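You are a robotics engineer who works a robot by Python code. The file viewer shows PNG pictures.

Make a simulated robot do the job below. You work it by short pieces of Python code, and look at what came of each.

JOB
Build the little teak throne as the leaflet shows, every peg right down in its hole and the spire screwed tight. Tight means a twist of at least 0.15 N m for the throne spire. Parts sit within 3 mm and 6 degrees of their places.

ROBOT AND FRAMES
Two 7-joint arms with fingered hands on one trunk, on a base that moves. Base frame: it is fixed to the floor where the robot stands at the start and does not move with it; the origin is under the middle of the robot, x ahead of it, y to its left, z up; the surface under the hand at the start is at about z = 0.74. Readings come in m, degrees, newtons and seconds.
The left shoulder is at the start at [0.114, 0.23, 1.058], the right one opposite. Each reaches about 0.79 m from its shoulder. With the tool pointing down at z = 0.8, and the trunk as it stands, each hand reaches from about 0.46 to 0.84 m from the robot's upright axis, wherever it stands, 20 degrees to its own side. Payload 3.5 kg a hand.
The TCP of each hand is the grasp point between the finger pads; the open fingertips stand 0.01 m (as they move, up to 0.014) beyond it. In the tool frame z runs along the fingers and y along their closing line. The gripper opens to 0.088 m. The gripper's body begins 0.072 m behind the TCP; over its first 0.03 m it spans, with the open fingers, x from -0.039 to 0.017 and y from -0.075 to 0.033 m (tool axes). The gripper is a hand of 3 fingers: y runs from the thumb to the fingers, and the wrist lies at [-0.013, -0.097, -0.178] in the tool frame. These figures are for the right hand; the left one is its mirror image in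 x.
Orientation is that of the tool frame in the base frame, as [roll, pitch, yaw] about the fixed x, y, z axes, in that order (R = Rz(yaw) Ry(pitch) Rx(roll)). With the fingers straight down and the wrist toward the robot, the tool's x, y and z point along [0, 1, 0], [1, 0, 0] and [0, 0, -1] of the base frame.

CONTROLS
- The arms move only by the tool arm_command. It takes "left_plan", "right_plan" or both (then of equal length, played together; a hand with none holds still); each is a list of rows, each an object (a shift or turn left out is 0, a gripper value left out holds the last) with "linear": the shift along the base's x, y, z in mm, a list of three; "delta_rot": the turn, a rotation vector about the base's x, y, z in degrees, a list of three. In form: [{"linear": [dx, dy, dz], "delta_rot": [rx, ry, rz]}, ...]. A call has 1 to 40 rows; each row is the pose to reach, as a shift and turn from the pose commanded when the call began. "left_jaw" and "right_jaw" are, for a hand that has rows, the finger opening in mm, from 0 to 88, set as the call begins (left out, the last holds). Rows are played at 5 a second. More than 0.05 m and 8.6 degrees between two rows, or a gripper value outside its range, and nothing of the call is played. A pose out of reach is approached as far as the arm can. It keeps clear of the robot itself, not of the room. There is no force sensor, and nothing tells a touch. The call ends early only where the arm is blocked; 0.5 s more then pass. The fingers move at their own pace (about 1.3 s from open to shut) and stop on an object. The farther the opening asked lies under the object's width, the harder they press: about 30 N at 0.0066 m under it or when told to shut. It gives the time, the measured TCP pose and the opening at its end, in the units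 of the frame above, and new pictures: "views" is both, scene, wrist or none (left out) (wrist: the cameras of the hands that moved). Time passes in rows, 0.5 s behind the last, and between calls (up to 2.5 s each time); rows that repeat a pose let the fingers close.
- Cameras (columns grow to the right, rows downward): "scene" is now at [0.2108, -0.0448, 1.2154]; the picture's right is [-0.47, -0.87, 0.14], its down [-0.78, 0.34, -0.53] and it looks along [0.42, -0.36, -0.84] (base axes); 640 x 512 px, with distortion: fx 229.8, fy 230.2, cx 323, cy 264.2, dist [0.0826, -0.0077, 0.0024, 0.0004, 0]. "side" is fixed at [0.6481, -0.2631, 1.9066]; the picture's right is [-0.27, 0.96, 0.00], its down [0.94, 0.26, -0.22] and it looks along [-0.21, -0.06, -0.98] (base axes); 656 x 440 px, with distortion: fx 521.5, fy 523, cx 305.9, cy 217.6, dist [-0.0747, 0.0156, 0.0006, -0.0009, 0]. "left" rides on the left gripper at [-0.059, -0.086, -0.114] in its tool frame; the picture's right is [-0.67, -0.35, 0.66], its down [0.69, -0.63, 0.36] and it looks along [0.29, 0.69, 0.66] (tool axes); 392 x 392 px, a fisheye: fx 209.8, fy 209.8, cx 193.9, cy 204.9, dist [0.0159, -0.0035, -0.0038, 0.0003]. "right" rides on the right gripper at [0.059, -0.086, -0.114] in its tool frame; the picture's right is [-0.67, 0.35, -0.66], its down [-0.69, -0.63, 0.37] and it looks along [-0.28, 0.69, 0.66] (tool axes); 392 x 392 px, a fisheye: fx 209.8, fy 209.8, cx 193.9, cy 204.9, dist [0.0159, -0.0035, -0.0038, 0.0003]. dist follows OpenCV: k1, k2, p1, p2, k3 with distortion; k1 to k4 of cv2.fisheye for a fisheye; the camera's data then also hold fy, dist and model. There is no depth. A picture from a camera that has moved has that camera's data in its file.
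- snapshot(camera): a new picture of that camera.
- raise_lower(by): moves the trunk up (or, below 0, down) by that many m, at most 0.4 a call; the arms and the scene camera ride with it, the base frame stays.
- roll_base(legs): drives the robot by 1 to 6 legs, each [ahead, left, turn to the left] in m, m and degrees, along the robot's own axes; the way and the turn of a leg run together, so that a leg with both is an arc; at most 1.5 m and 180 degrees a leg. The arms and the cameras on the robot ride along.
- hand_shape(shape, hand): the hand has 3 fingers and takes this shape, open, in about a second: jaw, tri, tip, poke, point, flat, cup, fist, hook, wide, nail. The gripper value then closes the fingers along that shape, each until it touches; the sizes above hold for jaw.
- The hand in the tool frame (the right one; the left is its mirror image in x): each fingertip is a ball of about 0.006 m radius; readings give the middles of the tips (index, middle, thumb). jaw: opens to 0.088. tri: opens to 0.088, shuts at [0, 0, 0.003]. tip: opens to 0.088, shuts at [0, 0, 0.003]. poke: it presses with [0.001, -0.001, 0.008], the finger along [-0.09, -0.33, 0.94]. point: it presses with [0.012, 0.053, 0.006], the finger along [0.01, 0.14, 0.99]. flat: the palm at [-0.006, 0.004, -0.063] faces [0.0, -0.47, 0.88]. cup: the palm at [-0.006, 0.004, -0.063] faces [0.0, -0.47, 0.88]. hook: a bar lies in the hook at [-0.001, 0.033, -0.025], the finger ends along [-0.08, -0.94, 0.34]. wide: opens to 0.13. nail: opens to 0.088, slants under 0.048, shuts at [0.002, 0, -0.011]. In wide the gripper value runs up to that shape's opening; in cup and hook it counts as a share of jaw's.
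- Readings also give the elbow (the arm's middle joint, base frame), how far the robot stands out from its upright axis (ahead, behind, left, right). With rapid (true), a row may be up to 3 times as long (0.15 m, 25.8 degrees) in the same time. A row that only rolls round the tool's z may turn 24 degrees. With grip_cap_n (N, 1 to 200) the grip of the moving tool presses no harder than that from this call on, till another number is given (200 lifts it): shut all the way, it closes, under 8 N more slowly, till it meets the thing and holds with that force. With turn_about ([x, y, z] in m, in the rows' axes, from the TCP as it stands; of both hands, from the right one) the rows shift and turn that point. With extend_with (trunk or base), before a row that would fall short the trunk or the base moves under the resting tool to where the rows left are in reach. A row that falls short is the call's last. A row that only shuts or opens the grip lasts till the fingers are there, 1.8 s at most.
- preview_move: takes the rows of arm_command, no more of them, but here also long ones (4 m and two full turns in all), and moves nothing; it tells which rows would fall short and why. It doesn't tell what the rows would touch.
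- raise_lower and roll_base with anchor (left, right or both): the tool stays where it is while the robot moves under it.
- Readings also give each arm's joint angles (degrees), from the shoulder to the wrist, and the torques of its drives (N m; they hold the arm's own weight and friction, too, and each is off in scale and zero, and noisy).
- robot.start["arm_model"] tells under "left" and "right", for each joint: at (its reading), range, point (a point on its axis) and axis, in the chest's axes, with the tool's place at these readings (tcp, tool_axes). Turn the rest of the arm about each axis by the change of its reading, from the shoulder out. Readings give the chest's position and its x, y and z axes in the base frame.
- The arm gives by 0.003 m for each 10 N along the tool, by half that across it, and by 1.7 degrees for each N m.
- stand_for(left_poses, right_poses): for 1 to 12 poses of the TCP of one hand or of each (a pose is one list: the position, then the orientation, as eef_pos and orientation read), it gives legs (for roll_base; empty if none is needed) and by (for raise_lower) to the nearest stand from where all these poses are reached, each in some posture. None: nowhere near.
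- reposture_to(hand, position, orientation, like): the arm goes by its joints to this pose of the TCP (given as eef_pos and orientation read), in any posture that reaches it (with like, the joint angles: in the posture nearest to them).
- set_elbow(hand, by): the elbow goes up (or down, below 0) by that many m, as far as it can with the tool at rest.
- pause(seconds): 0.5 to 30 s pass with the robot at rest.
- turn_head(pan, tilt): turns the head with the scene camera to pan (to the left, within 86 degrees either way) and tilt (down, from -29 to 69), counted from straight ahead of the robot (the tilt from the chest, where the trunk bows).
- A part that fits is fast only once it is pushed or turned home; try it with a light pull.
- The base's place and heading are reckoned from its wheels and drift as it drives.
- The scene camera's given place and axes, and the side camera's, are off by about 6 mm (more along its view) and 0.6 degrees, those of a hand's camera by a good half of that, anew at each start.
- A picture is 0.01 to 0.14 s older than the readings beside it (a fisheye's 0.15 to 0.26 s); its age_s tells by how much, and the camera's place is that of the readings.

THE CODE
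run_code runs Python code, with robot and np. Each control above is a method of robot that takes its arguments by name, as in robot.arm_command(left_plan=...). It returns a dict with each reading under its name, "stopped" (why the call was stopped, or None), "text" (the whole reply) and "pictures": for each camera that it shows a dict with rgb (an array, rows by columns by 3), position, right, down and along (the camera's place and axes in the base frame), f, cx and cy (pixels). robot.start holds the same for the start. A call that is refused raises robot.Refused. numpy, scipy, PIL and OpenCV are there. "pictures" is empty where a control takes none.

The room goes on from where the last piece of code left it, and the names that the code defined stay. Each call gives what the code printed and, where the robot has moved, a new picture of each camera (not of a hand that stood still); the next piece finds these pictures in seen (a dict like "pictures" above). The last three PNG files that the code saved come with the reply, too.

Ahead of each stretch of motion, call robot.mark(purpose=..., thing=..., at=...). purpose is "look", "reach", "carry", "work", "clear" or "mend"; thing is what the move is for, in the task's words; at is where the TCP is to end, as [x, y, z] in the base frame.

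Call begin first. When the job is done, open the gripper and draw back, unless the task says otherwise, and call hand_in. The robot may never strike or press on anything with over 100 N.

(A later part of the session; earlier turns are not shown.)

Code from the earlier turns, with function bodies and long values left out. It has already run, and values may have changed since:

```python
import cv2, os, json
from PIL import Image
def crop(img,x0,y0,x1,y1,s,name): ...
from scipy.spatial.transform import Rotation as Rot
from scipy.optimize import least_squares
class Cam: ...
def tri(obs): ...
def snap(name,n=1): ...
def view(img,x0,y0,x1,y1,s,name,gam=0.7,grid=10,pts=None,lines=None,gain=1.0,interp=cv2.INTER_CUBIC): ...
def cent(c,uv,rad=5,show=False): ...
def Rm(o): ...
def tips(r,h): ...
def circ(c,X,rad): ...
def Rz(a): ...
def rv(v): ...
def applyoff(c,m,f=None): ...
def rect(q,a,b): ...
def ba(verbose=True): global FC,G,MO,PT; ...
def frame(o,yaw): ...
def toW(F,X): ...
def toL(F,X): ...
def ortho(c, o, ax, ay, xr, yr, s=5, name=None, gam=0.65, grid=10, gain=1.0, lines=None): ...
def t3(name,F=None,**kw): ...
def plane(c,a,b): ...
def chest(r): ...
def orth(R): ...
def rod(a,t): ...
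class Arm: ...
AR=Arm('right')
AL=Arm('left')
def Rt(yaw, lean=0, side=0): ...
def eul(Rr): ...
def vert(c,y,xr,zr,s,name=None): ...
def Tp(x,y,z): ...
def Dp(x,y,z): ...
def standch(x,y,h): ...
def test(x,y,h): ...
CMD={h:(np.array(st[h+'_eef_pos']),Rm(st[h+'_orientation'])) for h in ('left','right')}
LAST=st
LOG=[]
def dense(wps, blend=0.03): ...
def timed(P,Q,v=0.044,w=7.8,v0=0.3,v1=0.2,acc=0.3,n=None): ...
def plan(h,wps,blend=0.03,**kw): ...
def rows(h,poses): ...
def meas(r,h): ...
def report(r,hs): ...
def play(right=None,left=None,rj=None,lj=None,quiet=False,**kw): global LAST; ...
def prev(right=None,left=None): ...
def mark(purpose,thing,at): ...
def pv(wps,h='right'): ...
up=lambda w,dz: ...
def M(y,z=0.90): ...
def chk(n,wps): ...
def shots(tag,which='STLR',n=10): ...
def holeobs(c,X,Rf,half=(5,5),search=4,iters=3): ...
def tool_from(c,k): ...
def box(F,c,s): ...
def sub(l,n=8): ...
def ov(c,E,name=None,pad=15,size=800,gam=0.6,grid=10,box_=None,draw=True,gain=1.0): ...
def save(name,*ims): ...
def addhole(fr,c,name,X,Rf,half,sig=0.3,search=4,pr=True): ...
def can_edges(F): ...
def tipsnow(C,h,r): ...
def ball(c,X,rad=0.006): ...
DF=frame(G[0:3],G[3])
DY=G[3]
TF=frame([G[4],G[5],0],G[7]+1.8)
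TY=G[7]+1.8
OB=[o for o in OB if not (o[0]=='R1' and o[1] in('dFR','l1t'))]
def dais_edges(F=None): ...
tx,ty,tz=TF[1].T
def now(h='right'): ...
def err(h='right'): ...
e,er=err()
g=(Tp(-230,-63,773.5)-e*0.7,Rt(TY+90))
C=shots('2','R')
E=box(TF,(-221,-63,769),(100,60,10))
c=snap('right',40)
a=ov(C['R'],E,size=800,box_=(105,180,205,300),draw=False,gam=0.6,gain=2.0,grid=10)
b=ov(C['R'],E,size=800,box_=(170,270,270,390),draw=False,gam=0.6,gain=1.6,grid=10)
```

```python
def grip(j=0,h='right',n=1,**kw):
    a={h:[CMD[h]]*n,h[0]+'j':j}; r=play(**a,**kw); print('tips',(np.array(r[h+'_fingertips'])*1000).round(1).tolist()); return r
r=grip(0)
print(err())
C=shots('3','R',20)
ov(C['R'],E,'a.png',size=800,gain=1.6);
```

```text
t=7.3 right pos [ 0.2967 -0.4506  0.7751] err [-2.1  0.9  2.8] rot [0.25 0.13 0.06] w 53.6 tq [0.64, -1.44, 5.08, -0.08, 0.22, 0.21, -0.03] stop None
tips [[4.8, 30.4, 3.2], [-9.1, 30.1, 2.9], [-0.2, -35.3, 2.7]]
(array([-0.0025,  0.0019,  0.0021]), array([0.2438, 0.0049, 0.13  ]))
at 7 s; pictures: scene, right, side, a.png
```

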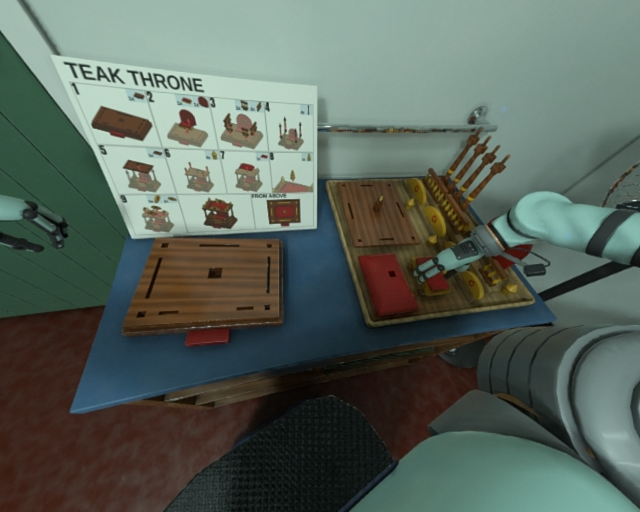

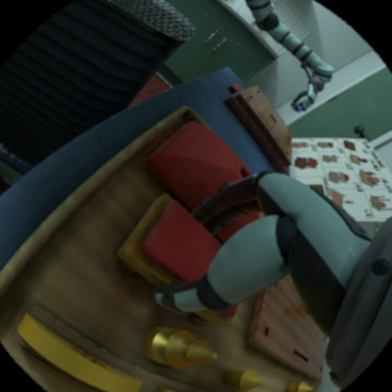

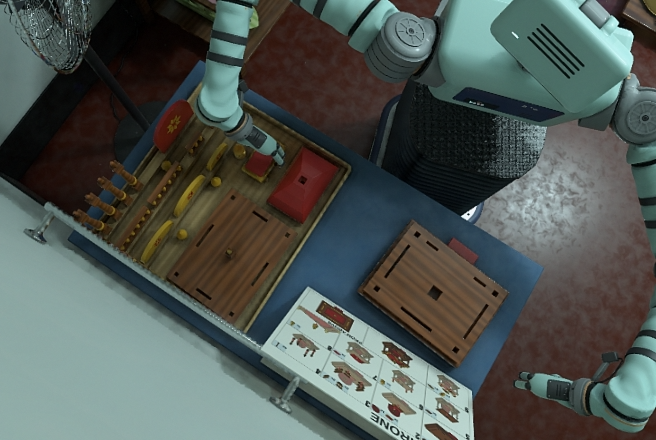

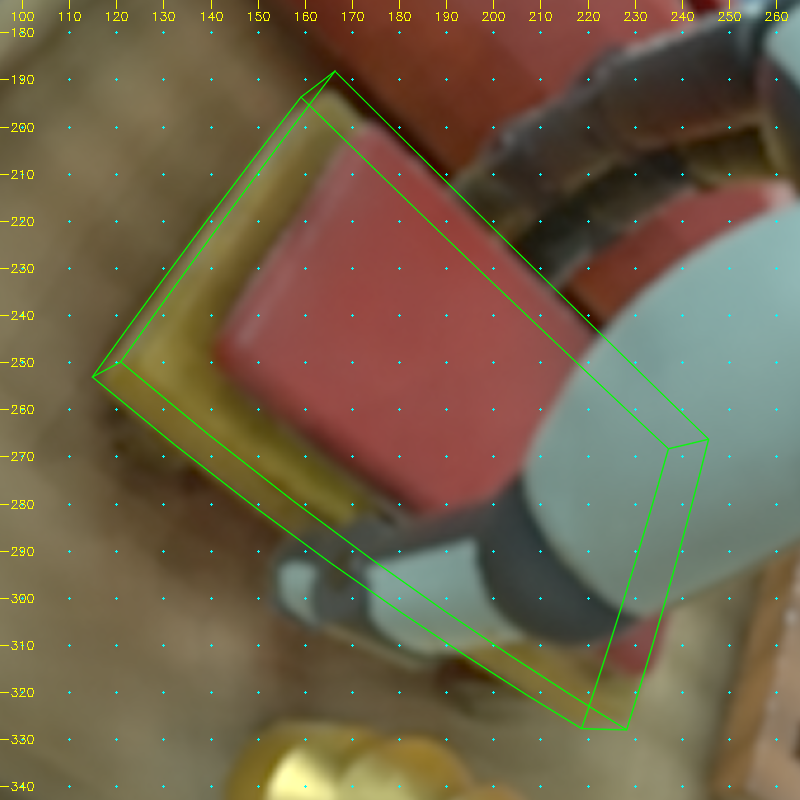

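```python
tgt=(Dp(7.5,11,30)-np.array([-1,1,2])*1e-3,Rt(DY))
wps=[up(CMD['right'],0.075),(np.array([0.45,-0.30,0.875]),Rt(32)),up(tgt,0.045),tgt]
pr=plan('right',wps,blend=[0.035,0.1,0.035]); print(len(pr))
mark('carry','seat',tgt[0])
r=play(right=pr); print(r['right_joint angles'],r['right_elbow'],(np.array(r['right_fingertips'])*1000).round(1).tolist())
C=shots('4','STLR',20); print(err())
save('a.png',ov(C['R'],dais_edges(),size=800,gain=1.3,box_=(60,120,300,360),grid=20),ov(C['L'],dais_edges(),size=800,box_=(185,20,305,140),gain=1.3))
```

```text
18
t=11.9 right pos [ 0.508  -0.0047  0.8097] err [-2.6 -0.3  1.2] rot [-0.13 -0.05  0.02] w 41.8 tq [14.0, 4.62, 5.4, -1.25, -0.45, -0.26, -0.01] stop None
[120.5, 31.8, -101.7, 109.0, 98.3, -101.0, 161.4] [0.413, -0.2361, 1.1231] [[4.8, 28.6, 2.6], [-9.1, 30.1, 2.9], [0.2, -31.7, 2.2]]
(array([-0.002 ,  0.0016,  0.0005]), array([-0.138 , -0.123 ,  0.0037]))
at 12 s; pictures: scene, right, side, a.png
```

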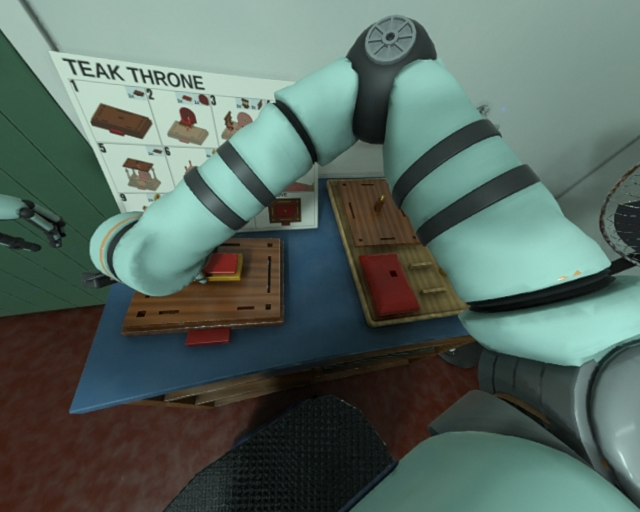

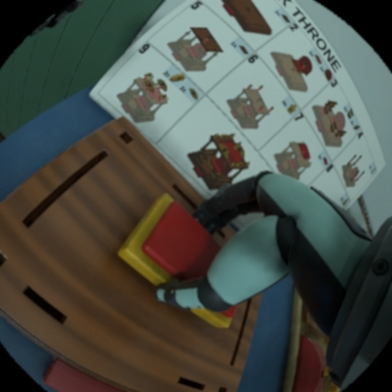

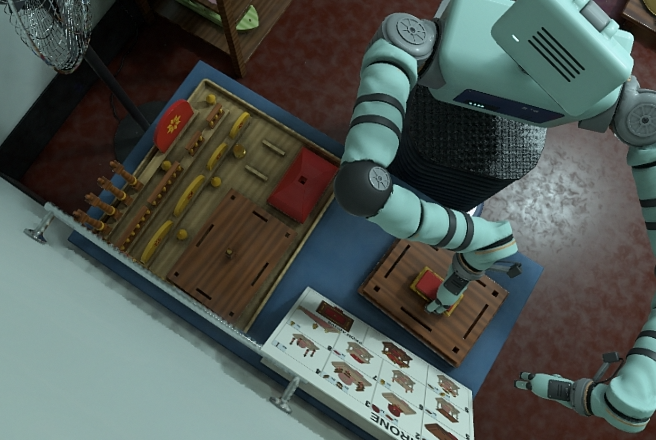

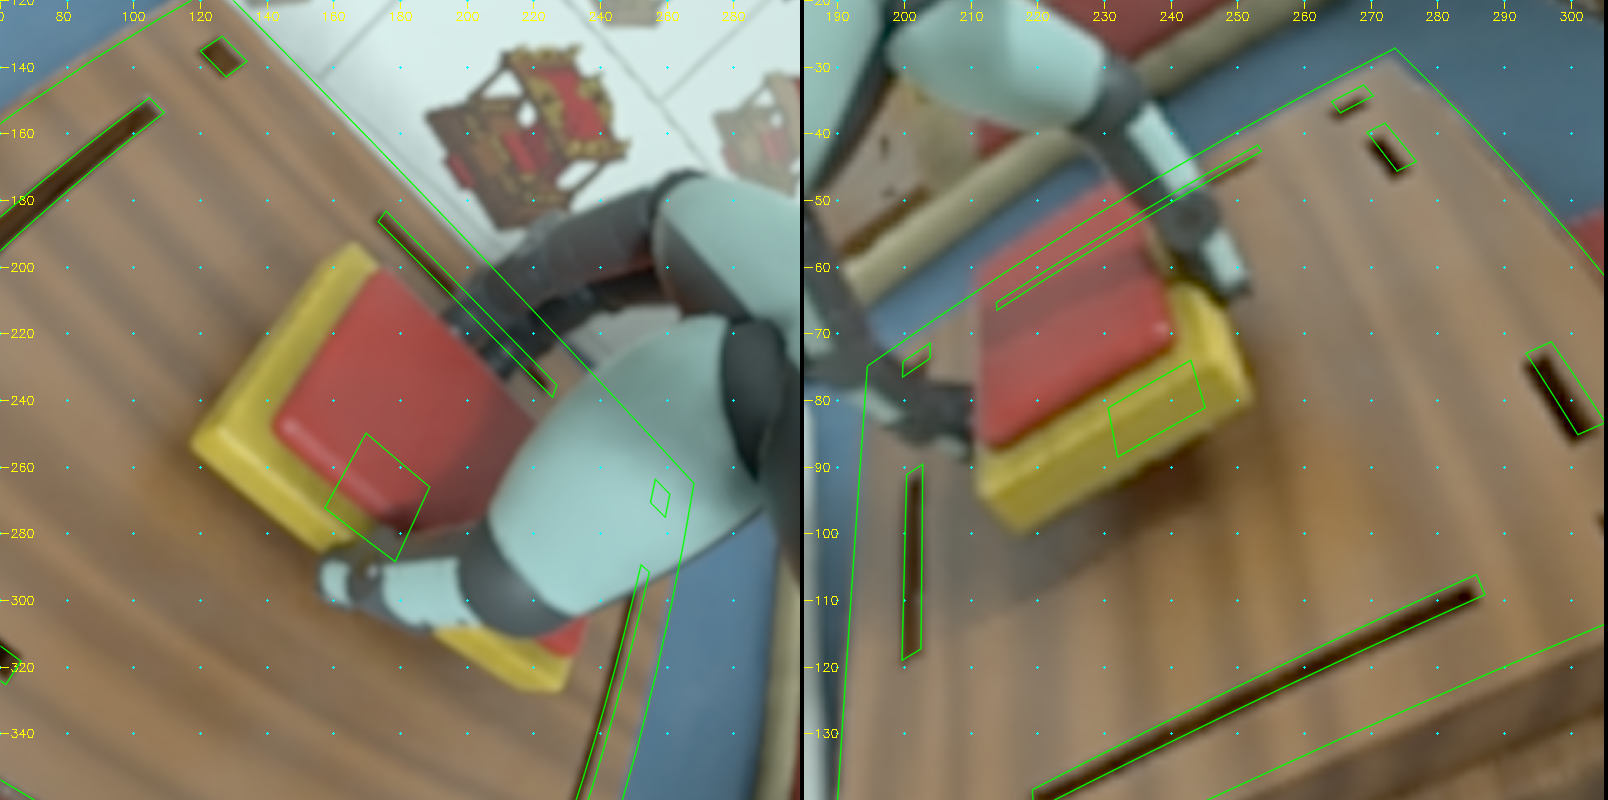

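```python
from scipy.ndimage import map_coordinates, gaussian_filter1d
def vis_box(F,c,s,cam,skip_bottom=False,only=None):
    c=np.array(c,float);s=np.array(s,float)/2; cl=toL(F,cam.p)*1000-c; E=[]
    for ax in range(3):
        o=[i for i in range(3) if i!=ax]
        for a in(-1,1):
            for b in(-1,1):
                v1=cl[o[0]]*a>s[o[0]]; v2=cl[o[1]]*b>s[o[1]]
                if not(v1 or v2): continue
                if only=='sil' and v1 and v2: continue
                if skip_bottom and ax!=2 and b==-1: continue
                p=np.zeros((2,3)); p[:,o[0]]=a*s[o[0]]; p[:,o[1]]=b*s[o[1]]; p[:,ax]=[-s[ax],s[ax]]; E.append(toW(F,(p+c)/1000))
    return E
def segs(E):
    o=[]
    for l in E:
        for i in range(len(l)-1): o.append([l[i],l[i+1]])
    return np.array(o)
HANDPOLY=np.array([(186,210),(215,188),(262,168),(330,190),(392,205),(392,392),(335,392),(325,345),(290,283),(238,314),(185,316),(160,312),(150,295),(165,280),(200,272),(208,245),(200,232)])
def inpoly(poly,uv): return np.array([cv2.pointPolygonTest(np.array(poly,np.float32),(float(u),float(v)),False)>=0 for u,v in uv],bool)
def efit(x0,sig,views,radii=(4,2.5,1.5,1.2),pix=0.5,mingrad=0.03,verbose=True,extra=None):
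    # views: list of (fn(x)->(cam,edges), exclusion polygons)
    x=np.array(x0,float); x0=x.copy(); sig=np.array(sig,float); used=[]
    for rad in radii:
        D=[]
        for fn,ex_ in views:
            c,E=fn(x); Sg=segs(E); a=c.proj(Sg[:,0]); b=c.proj(Sg[:,1]); ln=np.linalg.norm(a-b,axis=1)
            I=[];Tt=[]
            for i,l in enumerate(ln):
                n=max(1,int((l-2)/1.5)); t=(np.arange(n)+.5)/n; m=min(.35,1.2/max(l,1e-6)); I+=[i]*n; Tt+=list(m+t*(1-2*m))
            I=np.array(I);Tt=np.array(Tt)[:,None]; X=Sg[I,0]*(1-Tt)+Sg[I,1]*Tt; uv=c.proj(X); tg=c.proj(X+(Sg[I,1]-Sg[I,0])*1e-3)-uv; tg/=np.linalg.norm(tg,axis=1)[:,None]+1e-12; nr=np.c_[-tg[:,1],tg[:,0]]
            H,W=c.img.shape[:2]; ok=(uv[:,0]>3)&(uv[:,1]>3)&(uv[:,0]<W-4)&(uv[:,1]<H-4)
            if c.fish: ok&=np.hypot(uv[:,0]-196,uv[:,1]-196)<222
            for poly in ex_:
                ok&=~(poly(uv) if callable(poly) else inpoly(poly,uv))
            d=np.arange(-rad-1,rad+1.01,.2); Q=uv[:,None]+d[None,:,None]*nr[:,None]
            img=np.sqrt(np.asarray(c.img,np.float64)/255+.004)
            pf=np.stack([map_coordinates(img[...,k],[Q[...,1],Q[...,0]],order=3,mode='nearest') for k in range(3)],-1)
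            g=np.linalg.norm(gaussian_filter1d(pf,2,axis=1,order=1)/.2,axis=2)
            pk=np.zeros_like(g,bool); pk[:,1:-1]=(g[:,1:-1]>g[:,:-2])&(g[:,1:-1]>=g[:,2:]); sc=g*pk*np.exp(-.5*(d/rad)**2*1.5)*(abs(d)<=rad)
            j=np.clip(sc.argmax(1),1,len(d)-2); ii=np.arange(len(j)); gm=g[ii,j]; ok&=(sc.max(1)>0)&(gm>mingrad)
            den=g[ii,j-1]-2*gm+g[ii,j+1]; dd=d[j]+.2*np.clip(.5*(g[ii,j-1]-g[ii,j+1])/np.where(abs(den)>1e-12,den,-1),-1,1)
            q=uv+dd[:,None]*nr; cnt=np.bincount(I[ok],minlength=len(ln)); w=np.minimum(1,gm/0.08)/np.sqrt(np.maximum(1,cnt[I]/6))
            D.append((fn,I[ok],Tt[ok],q[ok],nr[ok],w[ok],len(Sg),c))
        def res(x,raw=False):
            r=[(x-x0)/sig*1.0]
            if extra is not None: r[0]=np.r_[r[0],extra(x)]
            o=[]
            for fn,I,Tt,q,nr,w,n,_ in D:
                c,E=fn(x); Sg=segs(E)
                if len(Sg)!=n or len(I)==0: o.append(np.zeros(len(I))); r.append(np.zeros(len(I))); continue
                e=((c.proj(Sg[I,0]*(1-Tt)+Sg[I,1]*Tt)-q)*nr).sum(1); o.append(e); e=e/pix; r.append(np.sign(e)*np.sqrt(2*np.log1p(e*e/2))*w)
            return o if raw else np.concatenate(r)
        s=least_squares(res,x,x_scale=np.minimum(sig,1),diff_step=None); x=s.x
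    sd=np.sqrt(np.diag(np.linalg.inv(s.jac.T@s.jac)))
    if verbose: print('fit',x.round(2),'\n sd',sd.round(2),[(len(e),round(float(np.median(abs(e))),2)) for e in res(x,True) if len(e)])
    efit.pts=[d[3] for d in D]
    return x
def movecam(c,x):
    o=c.copy(); o.p=c.p+np.array(x[:3])/1000; o.R=rv(np.radians(x[3:6]))@c.R; return o
def hole_edges(F=None): return dais_edges(F)[:-1]
def regist(c,ex_=(),edges=None,sig=(1,1,1,.25,.25,.25),radii=(2.5,1.5,1.2),verbose=True):
    E=edges if edges is not None else hole_edges()
    x=efit(np.zeros(6),sig,[(lambda x:(movecam(c,x),E),ex_)],radii=radii,verbose=verbose); return movecam(c,x)
def pose(F,x): # x: mm, deg in frame F
    return (toW(F,np.array(x[:3])/1000),F[1]@rv(np.radians(x[3:6])))
seatR=[(160,185),(250,260),(235,335),(110,255)]; seatL=[(185,20),(235,20),(256,65),(254,85),(215,104),(205,100),(185,85)]
CR=regist(C['R'],[HANDPOLY,seatR]); CL=regist(C['L'],[seatL]); 
CS=regist(C['S'],[[(80,200),(245,200),(245,285),(200,290),(150,300),(80,300)]]); CT=regist(C['T'],[[(380,200),(520,210),(525,280),(470,300),(440,320),(408,288),(430,250)]])
def seatE(x,c):
    F=pose(DF,x); return vis_box(F,(0,0,x[8]/2),(x[6],x[7],x[8]),c,only='sil')+vis_box(F,(0,0,x[8]+x[11]/2),(x[9],x[10],x[11]),c)
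x0=[4,0,19,0,0,0,56,98,11,44,86,7]
xs=efit(x0,[3,3,3,3,3,3,1.5,3,3,3,3,3],[(lambda x:(CR,seatE(x,CR)),[HANDPOLY]),(lambda x:(CL,seatE(x,CL)),[[(228,30),(240,30),(254,64),(240,66)],[(190,70),(211,76),(211,90),(190,90)]]),(lambda x:(CS,seatE(x,CS)),[[(150,230),(215,230),(208,290),(150,290)]]),(lambda x:(CT,seatE(x,CT)),[[(452,260),(480,270),(460,320),(425,315),(435,290)]])])
save('a.png',ov(CR,seatE(xs,CR),size=800),ov(CL,seatE(xs,CL),size=800,pad=8)); save('b.png',ov(CS,seatE(xs,CS),size=600,pad=6),ov(CT,seatE(xs,CT),size=600,pad=6))
print(toL(DF,now()[0])*1000)
```

```text
fit [-1.16  0.75  1.74 -0.2  -0.16 -0.21] 
 sd [0.28 0.31 0.29 0.11 0.1  0.05] [(381, 0.32)]
fit [-0.5   1.29  1.03 -0.15  0.19 -0.17] 
 sd [0.57 0.36 0.58 0.1  0.1  0.09] [(187, 0.21)]
fit [-0.43  0.1   0.41  0.01  0.01  0.03] 
 sd [0.84 0.89 0.78 0.1  0.11 0.09] [(114, 0.22)]
fit [ 0.   -0.06  0.19 -0.    0.01 -0.06] 
 sd [0.98 0.97 0.91 0.05 0.06 0.13] [(169, 0.1)]
fit [  3.81  -2.22  15.34  -1.86   2.62  -0.98  53.83 100.08  18.49  46.15  86.2    0.45] 
 sd [0.15 0.12 0.41 0.21 0.42 0.15 0.29 0.28 0.46 0.33 0.24 0.26] [(252, 0.17), (135, 0.27), (125, 0.36), (108, 0.18)]
[ 6.3953 11.1342 28.5368]
at 12 s; pictures: a.png, b.png
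```

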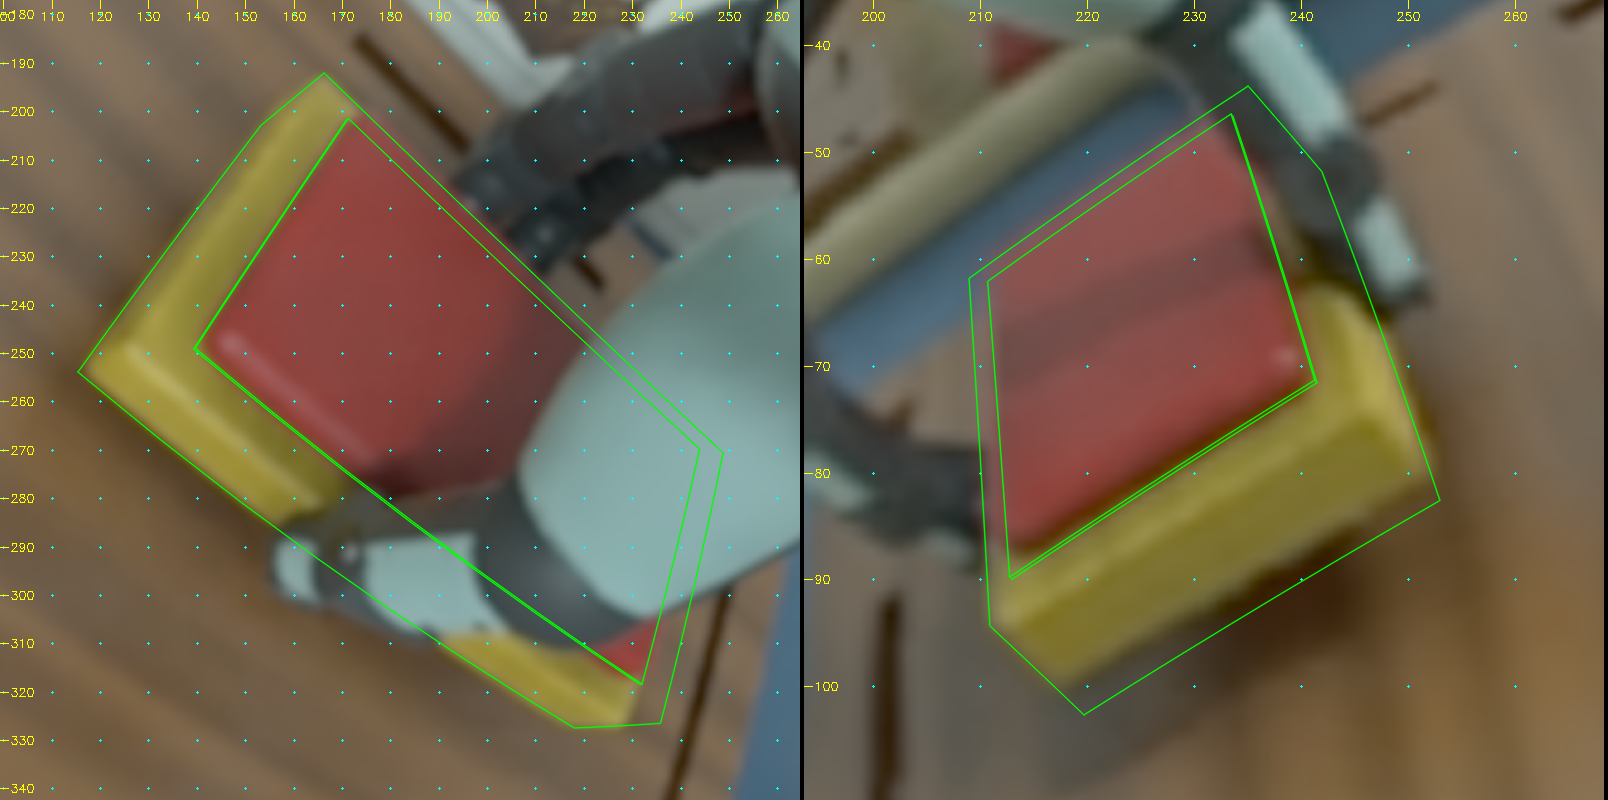

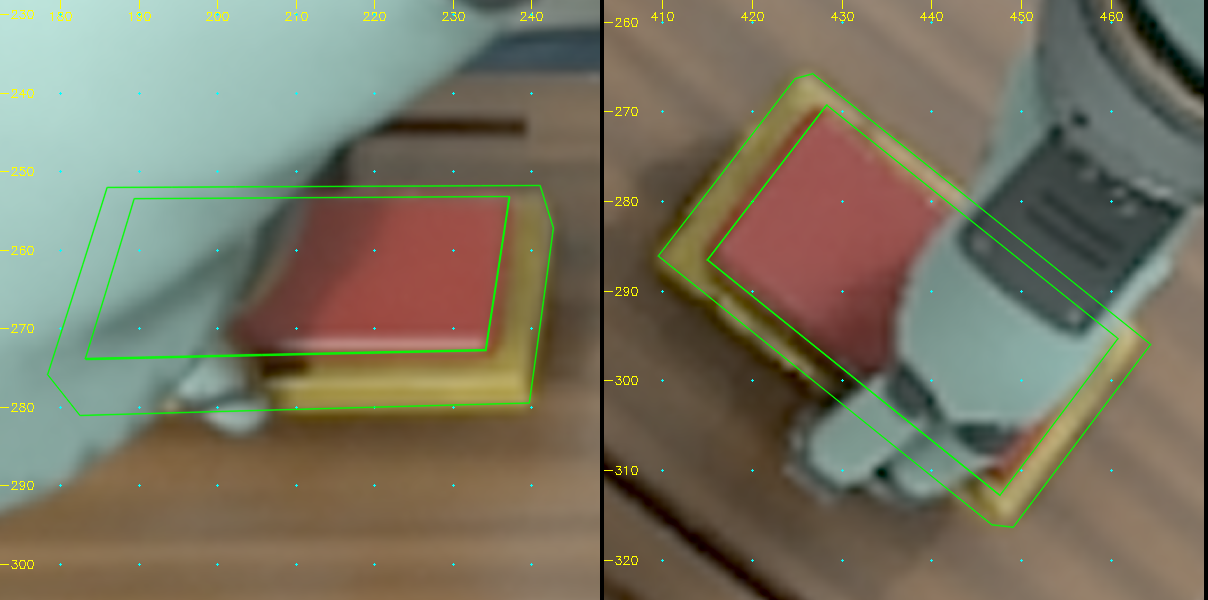

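```python
print(C['R'].nom.r['pictures']['right'].get('age_s'),C['R'].nom.r['text'])
def hull(c,E,dil=1.5):
    uv=c.proj(np.vstack([sub(e,4) for e in E])); h=cv2.convexHull(uv.astype(np.float32))
    return lambda q: np.array([cv2.pointPolygonTest(h,(float(u),float(v)),True)>-dil for u,v in q],bool)
def slabE(x,c): return vis_box(pose(DF,x),(0,0,x[8]/2),(x[6],x[7],x[8]),c,only='sil')
def cushE(x,c): return vis_box(pose(DF,x),(0,0,x[8]+x[11]/2),(x[9],x[10],x[11]),c,only='sil')
exs={'R':[HANDPOLY],'L':[[(228,30),(240,30),(254,64),(240,66)],[(190,70),(211,76),(211,90),(190,90)]],'S':[[(150,230),(220,230),(208,290),(150,290)]],'T':[[(441,278),(480,270),(460,305),(445,312),(425,315),(433,290)]]}
CC={'R':CR,'L':CL,'S':CS,'T':CT}
xs=np.array([4,-1,20,0,0,0,55,96,11,44,84,7.])
for rep in range(2):
    V=[]
    for k,c in CC.items():
        V.append((lambda x,c=c:(c,slabE(x,c)),exs[k]+[hull(c,cushE(xs,c))])); V.append((lambda x,c=c:(c,cushE(x,c)),exs[k]))
    xs=efit(xs,[3,3,3,3,3,3,1.5,3,2,3,3,1.5],V,radii=(3,2,1.5))
save('a.png',*[ov(c,slabE(xs,c)+cushE(xs,c),size=800,pad=8) for c in (CR,CL)]); save('b.png',*[ov(c,slabE(xs,c)+cushE(xs,c),size=500,pad=6) for c in (CS,CT)])
```

```text
0.221 taken
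fit [  3.99  -1.65  16.44   1.88   1.04  -0.13  54.87 100.09  14.18  42.4   87.09   8.29] 
 sd [0.13 0.12 0.3  0.22 0.43 0.14 0.26 0.29 0.34 0.32 0.31 0.32] [(113, 0.16), (76, 0.17), (39, 0.24), (57, 0.27), (37, 0.21), (40, 0.57), (53, 0.28), (36, 0.68)]
fit [  4.01  -1.78  16.2    2.1    0.96  -0.06  54.77 100.32  14.3   42.21  87.58   8.44] 
 sd [0.13 0.12 0.3  0.22 0.44 0.14 0.26 0.29 0.34 0.32 0.29 0.32] [(114, 0.19), (75, 0.15), (39, 0.23), (59, 0.29), (36, 0.17), (41, 0.56), (55, 0.31), (37, 0.6)]
at 12 s; pictures: a.png, b.png
```

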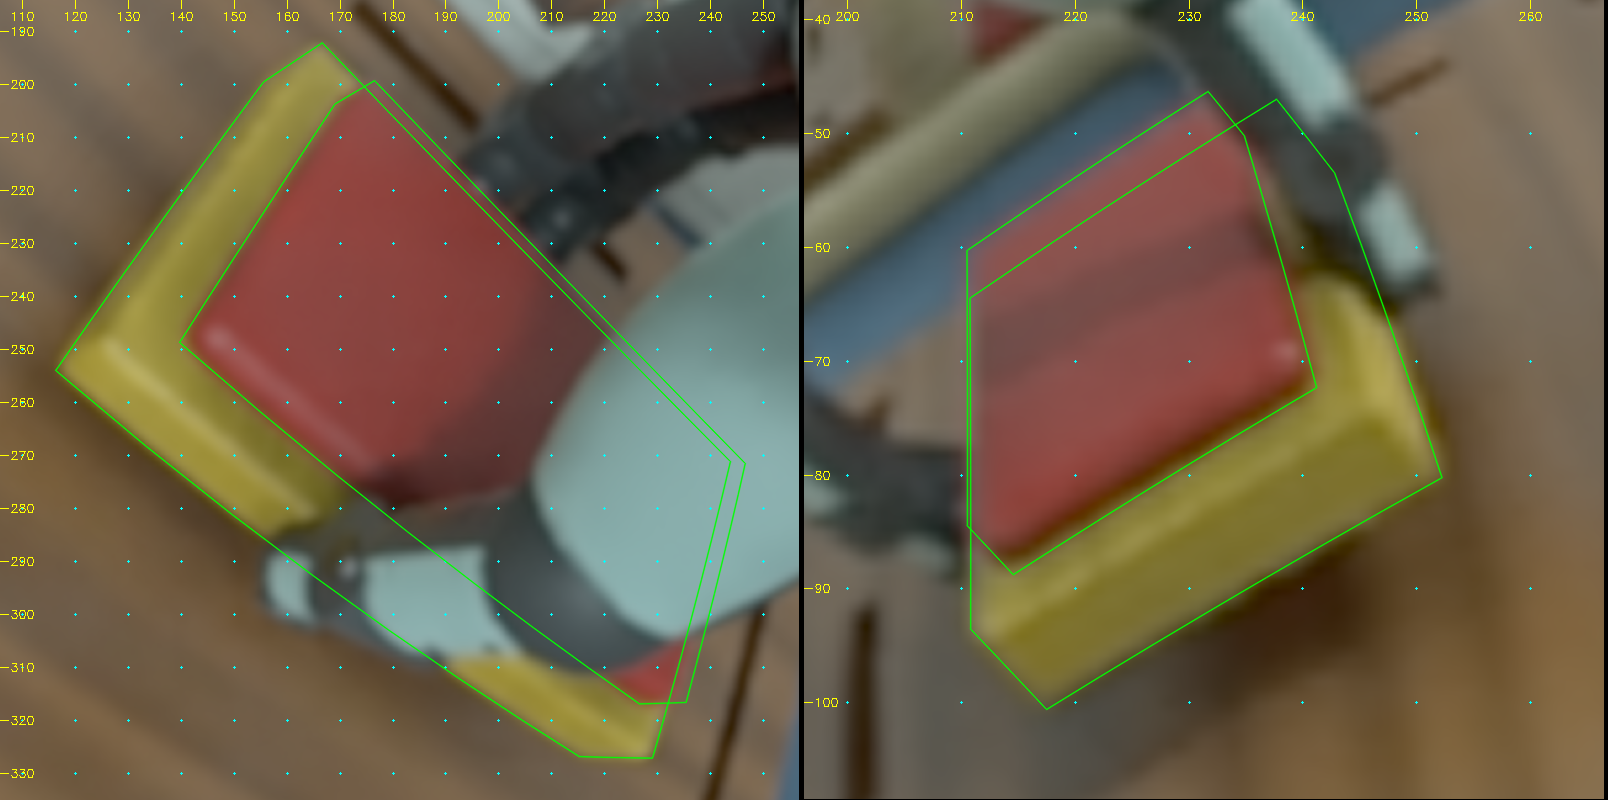

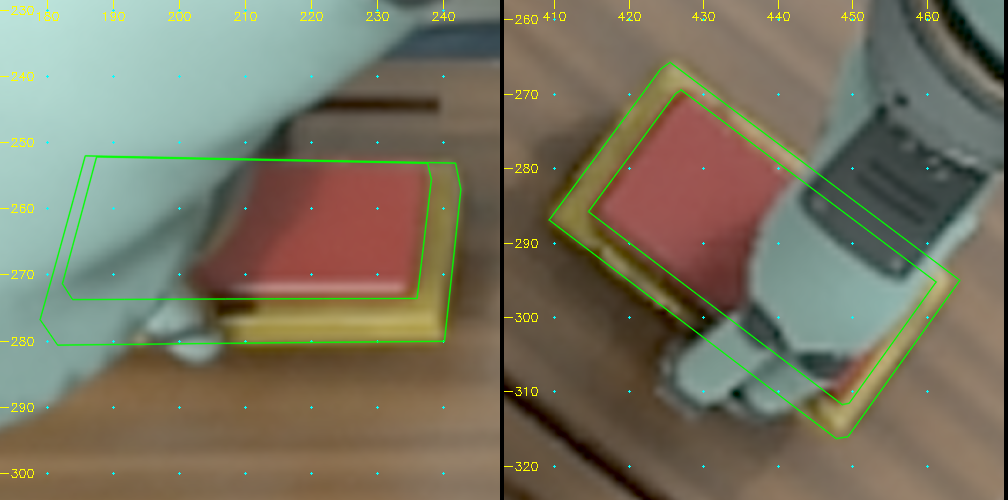

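```python
def adjust(Fnow,Ftgt,h='right',cmd=None):
    p,Rr=cmd or CMD[h]; dR=Ftgt[1]@Fnow[1].T; return (Ftgt[0]+dR@(p-Fnow[0]),dR@Rr)
Fn=pose(DF,xs)
w1=adjust(Fn,pose(DF,[5,0,14.5,0,0,0])); w2=adjust(Fn,pose(DF,[5,0,6,0,0,0])); HOME=adjust(Fn,pose(DF,[5,0,0,0,0,0]))
mark('carry','seat',HOME[0])
r=play(right=[w1,up(w1,-.002),up(w1,-.0055),w2]); print(err(),(np.array(r['right_fingertips'])*1000).round(1).tolist())
C=shots('5','RL',15)
def both(Efn,C,name='a.png',keys='RL',size=700,pad=10,**kw): save(name,*[ov(C[k],Efn(C[k]),size=size,pad=pad,**kw) for k in keys])
CR=regist(C['R'],[HANDPOLY,seatR]); CL2=CL.copy(); CL2.img=C['L'].img
x=xs.copy(); x[:6]=[5,0,6,0,0,0]; V=[]
for k,c in (('R',CR),('L',CL2)):
    V.append((lambda x,c=c:(c,slabE(x,c)),exs[k]+[hull(c,cushE(x,c))])); V.append((lambda x,c=c:(c,cushE(x,c)),exs[k]))
x=efit(x,[3,3,3,3,3,3]+[.05]*6,V,radii=(3,2,1.5))
save('a.png',*[ov(c,slabE(x,c)+cushE(x,c),size=600,pad=8) for c in (CR,CL2)])
```

```text
t=13.0 right pos [ 0.5104 -0.0024  0.7993] err [-1.7  0.3  1.4] rot [ 0.16  0.11 -0.22] w 41.7 tq [13.84, 5.18, 4.91, -1.46, -0.66, -0.41, 0.05] stop None
(array([-0.0008,  0.0023,  0.0018]), array([ 0.1466,  0.0179, -0.0352])) [[4.8, 28.6, 2.6], [-9.4, 29.0, 2.5], [-0.6, -33.0, 3.2]]
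fit [-0.58  0.13  1.59 -0.03  0.39 -0.04] 
 sd [0.35 0.39 0.43 0.15 0.14 0.07] [(298, 0.21)]
fit [  5.45   0.5    6.58  -1.08   0.01  -0.11  54.77 100.32  14.31  42.2   87.57   8.46] 
 sd [0.16 0.14 0.21 0.28 0.45 0.15 0.05 0.05 0.05 0.05 0.05 0.05] [(113, 0.21), (75, 0.28), (42, 0.27), (37, 0.32)]
at 13 s; pictures: scene, right, side, a.png
```

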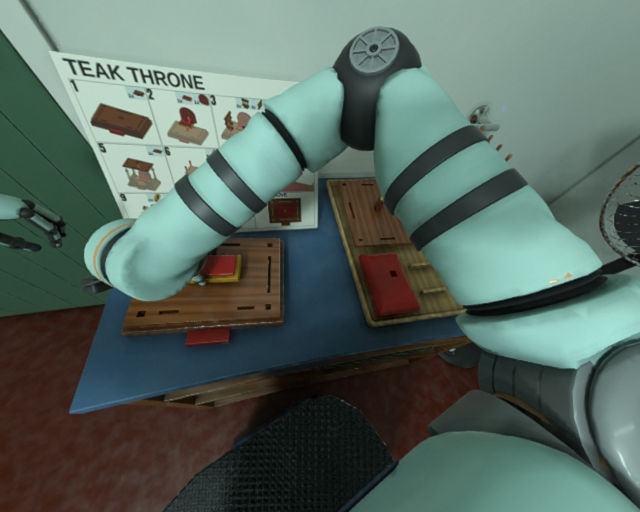

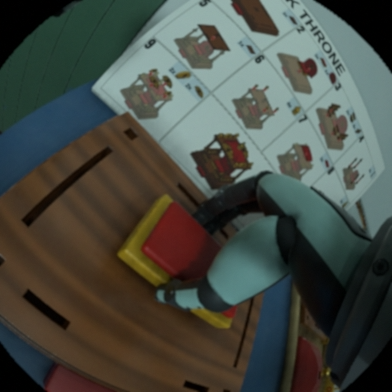

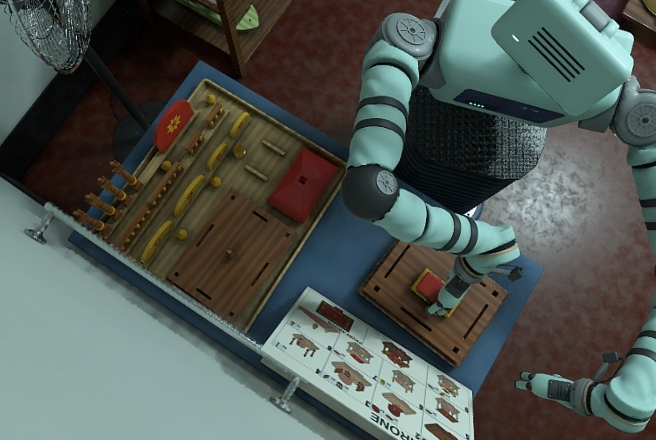

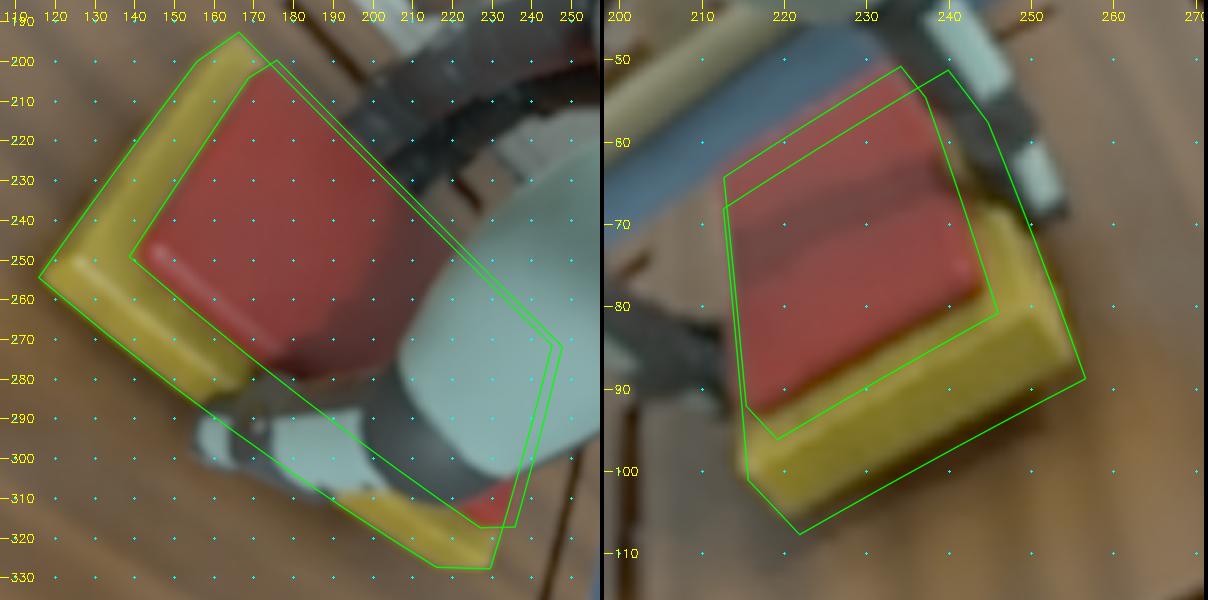

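```python
def force(r,ref,h='right'):
    A=AR if h=='right' else AL
    J,_,_=A.jac(r[h+'_joint angles'],chest(r)); d=np.array(r[h+'_joint torques'])-np.array(ref[h+'_joint torques'])
    w=1/np.array([.5,.5,.3,.3,.12,.12,.06]); 
    Am=np.vstack([J.T*w[:,None],np.diag([1/30]*3+[1/0.5]*3)]); F=np.linalg.lstsq(Am,np.r_[d*w,np.zeros(6)],rcond=None)[0]
    return F.round(2)
ref=LOG[-2][0]; print(force(LAST,ref)); ref=LAST
mark('work','seat',HOME[0])
r=play(right=[up(HOME,z/1000) for z in (3,0,-2.5,-4.5)]); print(force(r,ref),err(),(np.array(r['right_fingertips'])*1000).round(1).tolist())
def seatfit(tag,z0):
    C=shots(tag,'RL',15); CR=regist(C['R'],[HANDPOLY,seatR]); CL2=CL.copy(); CL2.img=C['L'].img
    x=xs.copy(); x[:6]=[5,0,z0,0,0,0]; V=[]
    for k,c in (('R',CR),('L',CL2)):
        V.append((lambda x,c=c:(c,slabE(x,c)),exs[k]+[hull(c,cushE(x,c))])); V.append((lambda x,c=c:(c,cushE(x,c)),exs[k]))
    x=efit(x,[3,3,3,3,3,3]+[.05]*6,V,radii=(3,2,1.5))
    save('a.png',*[ov(c,slabE(x,c)+cushE(x,c),size=600,pad=8) for c in (CR,CL2)]); return x
seatfit('6',0);
```

```text
[ 0.85 -1.18 -0.81  0.14 -0.17  0.06]
t=14.0 right pos [ 0.5118 -0.0021  0.7931] err [-0.3  0.6  5.7] rot [ 0.21 -0.02 -0.02] w 41.4 tq [11.26, 3.21, 4.19, -1.07, -0.03, 0.25, -0.06] stop None
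[ 0.25  3.09 -6.05 -0.38  0.28 -0.18] (array([-0.0016,  0.0013,  0.0045]), array([ 0.1637, -0.0648,  0.0267])) [[4.8, 28.6, 2.6], [-9.7, 29.2, 3.2], [-0.6, -33.0, 3.2]]
fit [-0.62  0.75  1.56 -0.24 -0.17 -0.22] 
 sd [0.23 0.22 0.26 0.1  0.09 0.05] [(395, 0.24)]
fit [  5.01  -0.06  -0.39   1.31   0.57   0.27  54.76 100.32  14.29  42.21  87.57   8.45] 
 sd [0.15 0.13 0.2  0.22 0.42 0.15 0.05 0.05 0.05 0.05 0.05 0.05] [(107, 0.25), (75, 0.17), (46, 0.55), (62, 0.5)]
at 14 s; pictures: scene, right, side, a.png
```

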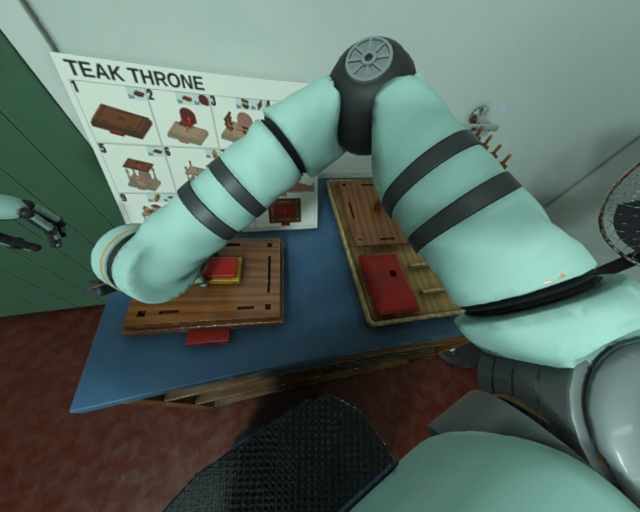

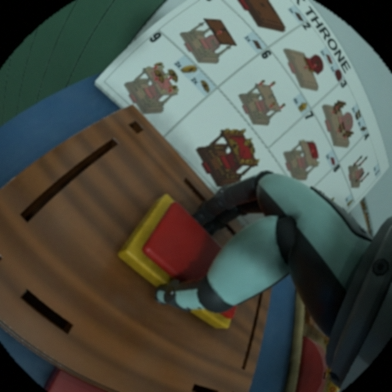

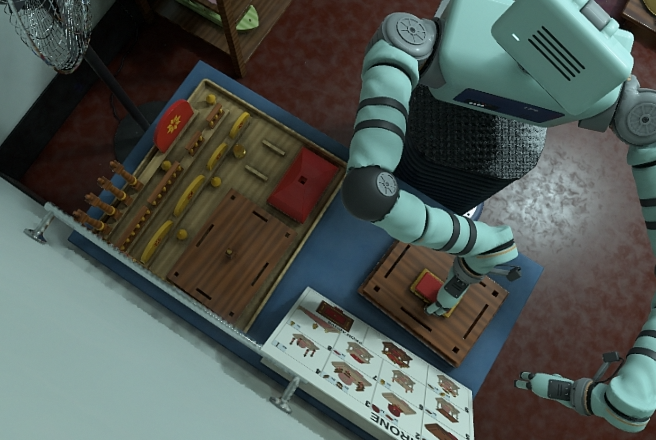

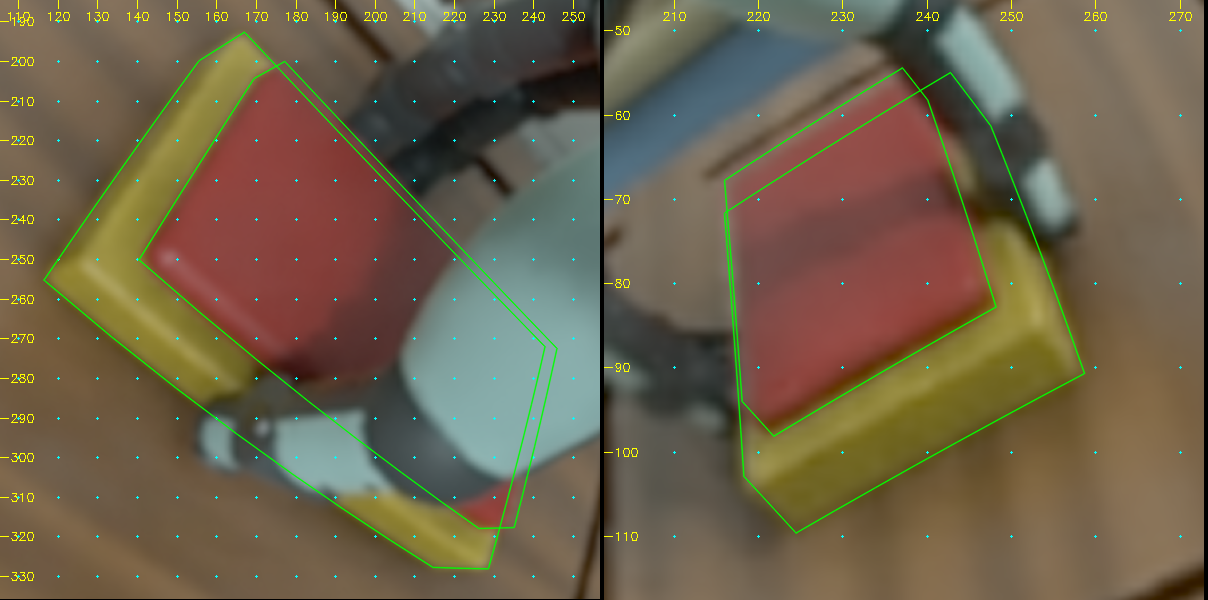

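```python
mark('work','seat',up(HOME,.002)[0])
r=play(right=[up(HOME,z/1000) for z in (-0.5,2.0)]); print(force(r,ref),err(),(np.array(r['right_fingertips'])*1000).round(1).tolist())
seatfit('7',0);
```

```text
t=14.8 right pos [ 0.5113 -0.0021  0.7957] err [-0.8  0.6  1.8] rot [ 0.25  0.07 -0.02] w 41.4 tq [14.16, 6.05, 4.67, -1.54, -0.62, -0.74, -0.02] stop None
[-0.14 -2.1   1.72  0.03  0.04  0.04] (array([-0.0019,  0.0011,  0.002 ]), array([ 0.1927,  0.1593, -0.0313])) [[3.9, 27.2, 3.3], [-10.8, 29.1, 2.8], [-0.6, -33.0, 3.2]]
fit [-0.68  0.66  0.42 -0.16 -0.3  -0.18] 
 sd [0.23 0.23 0.26 0.1  0.09 0.05] [(392, 0.25)]
fit [  4.87  -0.27   2.53   1.39   0.37   0.07  54.76 100.32  14.29  42.21  87.58   8.45] 
 sd [0.14 0.12 0.2  0.21 0.42 0.14 0.05 0.05 0.05 0.05 0.05 0.05] [(112, 0.22), (72, 0.2), (49, 0.15), (60, 0.36)]
at 15 s; pictures: scene, right, side, a.png
```

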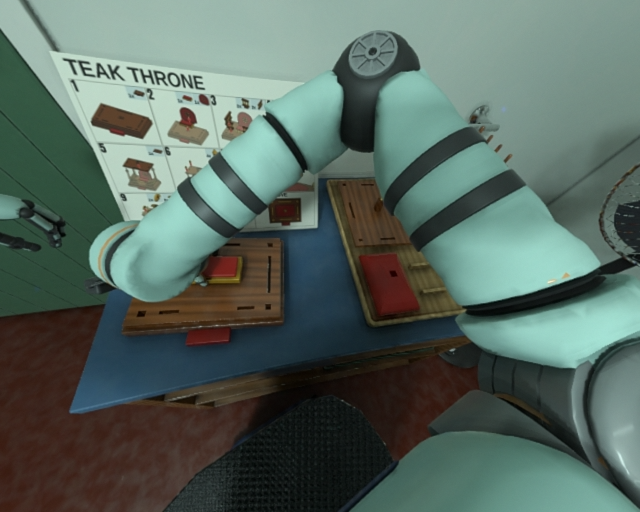

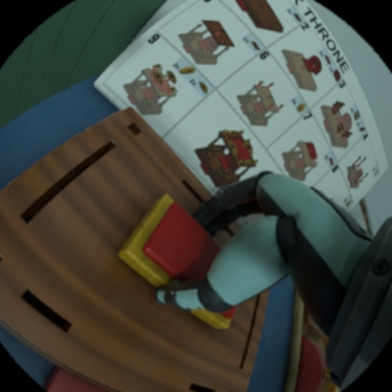

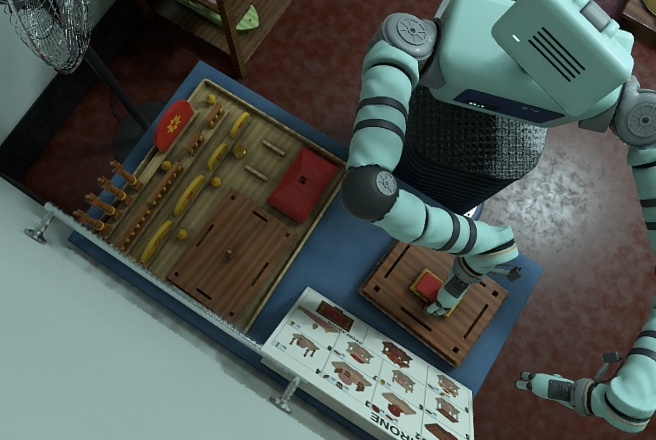

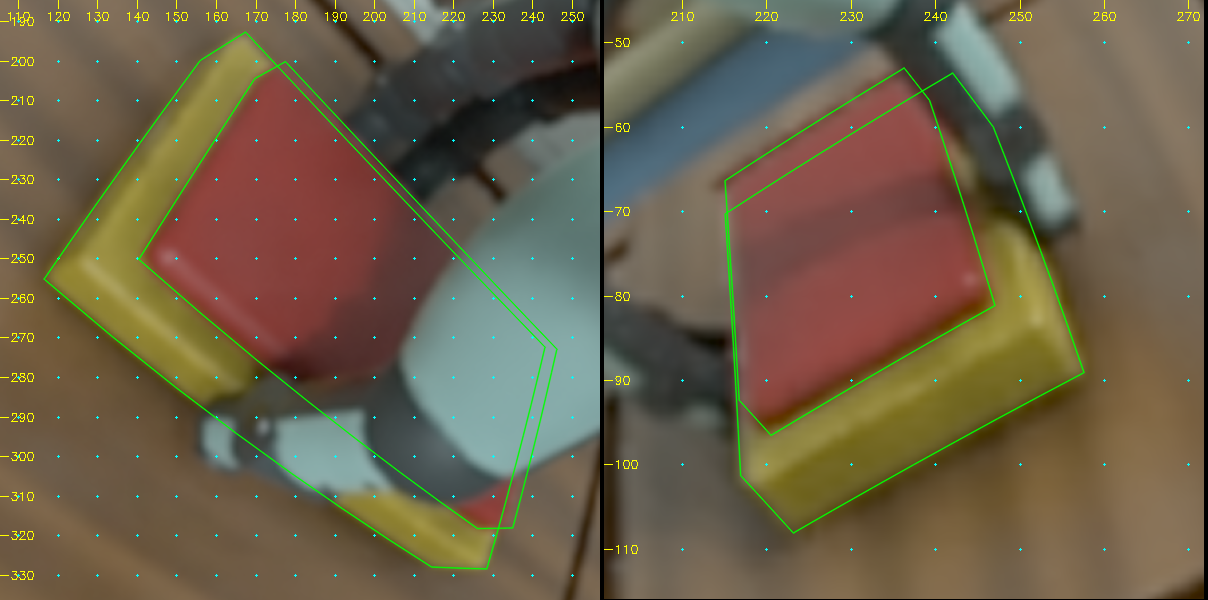

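```python
mark('work','seat',HOME[0])
r=play(right=[up(HOME,z/1000) for z in (6,3,-1,-5,-8)]); print(force(r,ref),err(),(np.array(r['right_fingertips'])*1000).round(1).tolist())
seatfit('8',0);
```

```text
t=16.2 right pos [ 0.5108 -0.0011  0.7919] err [-1.3  1.6  8. ] rot [ 0.26 -0.15 -0.02] w 41.3 tq [8.46, 3.02, 1.98, -1.23, 0.15, 0.49, -0.06] stop None
[  2.7    2.19 -13.72  -0.33   0.22  -0.15] (array([-0.0009,  0.0018,  0.0075]), array([ 0.1595, -0.0412, -0.0383])) [[3.9, 27.2, 3.3], [-10.8, 29.1, 2.8], [-0.6, -33.0, 3.2]]
fit [-1.94 -0.27  1.16 -0.11 -0.36 -0.13] 
 sd [0.22 0.21 0.26 0.09 0.09 0.05] [(396, 0.24)]
fit [  5.15  -0.4   -0.74   1.15   0.49  -0.4   54.77 100.33  14.29  42.21  87.57   8.45] 
 sd [0.16 0.13 0.2  0.22 0.44 0.15 0.05 0.05 0.05 0.05 0.05 0.05] [(111, 0.15), (71, 0.25), (46, 0.66), (61, 0.4)]
at 16 s; pictures: scene, right, side, a.png
```

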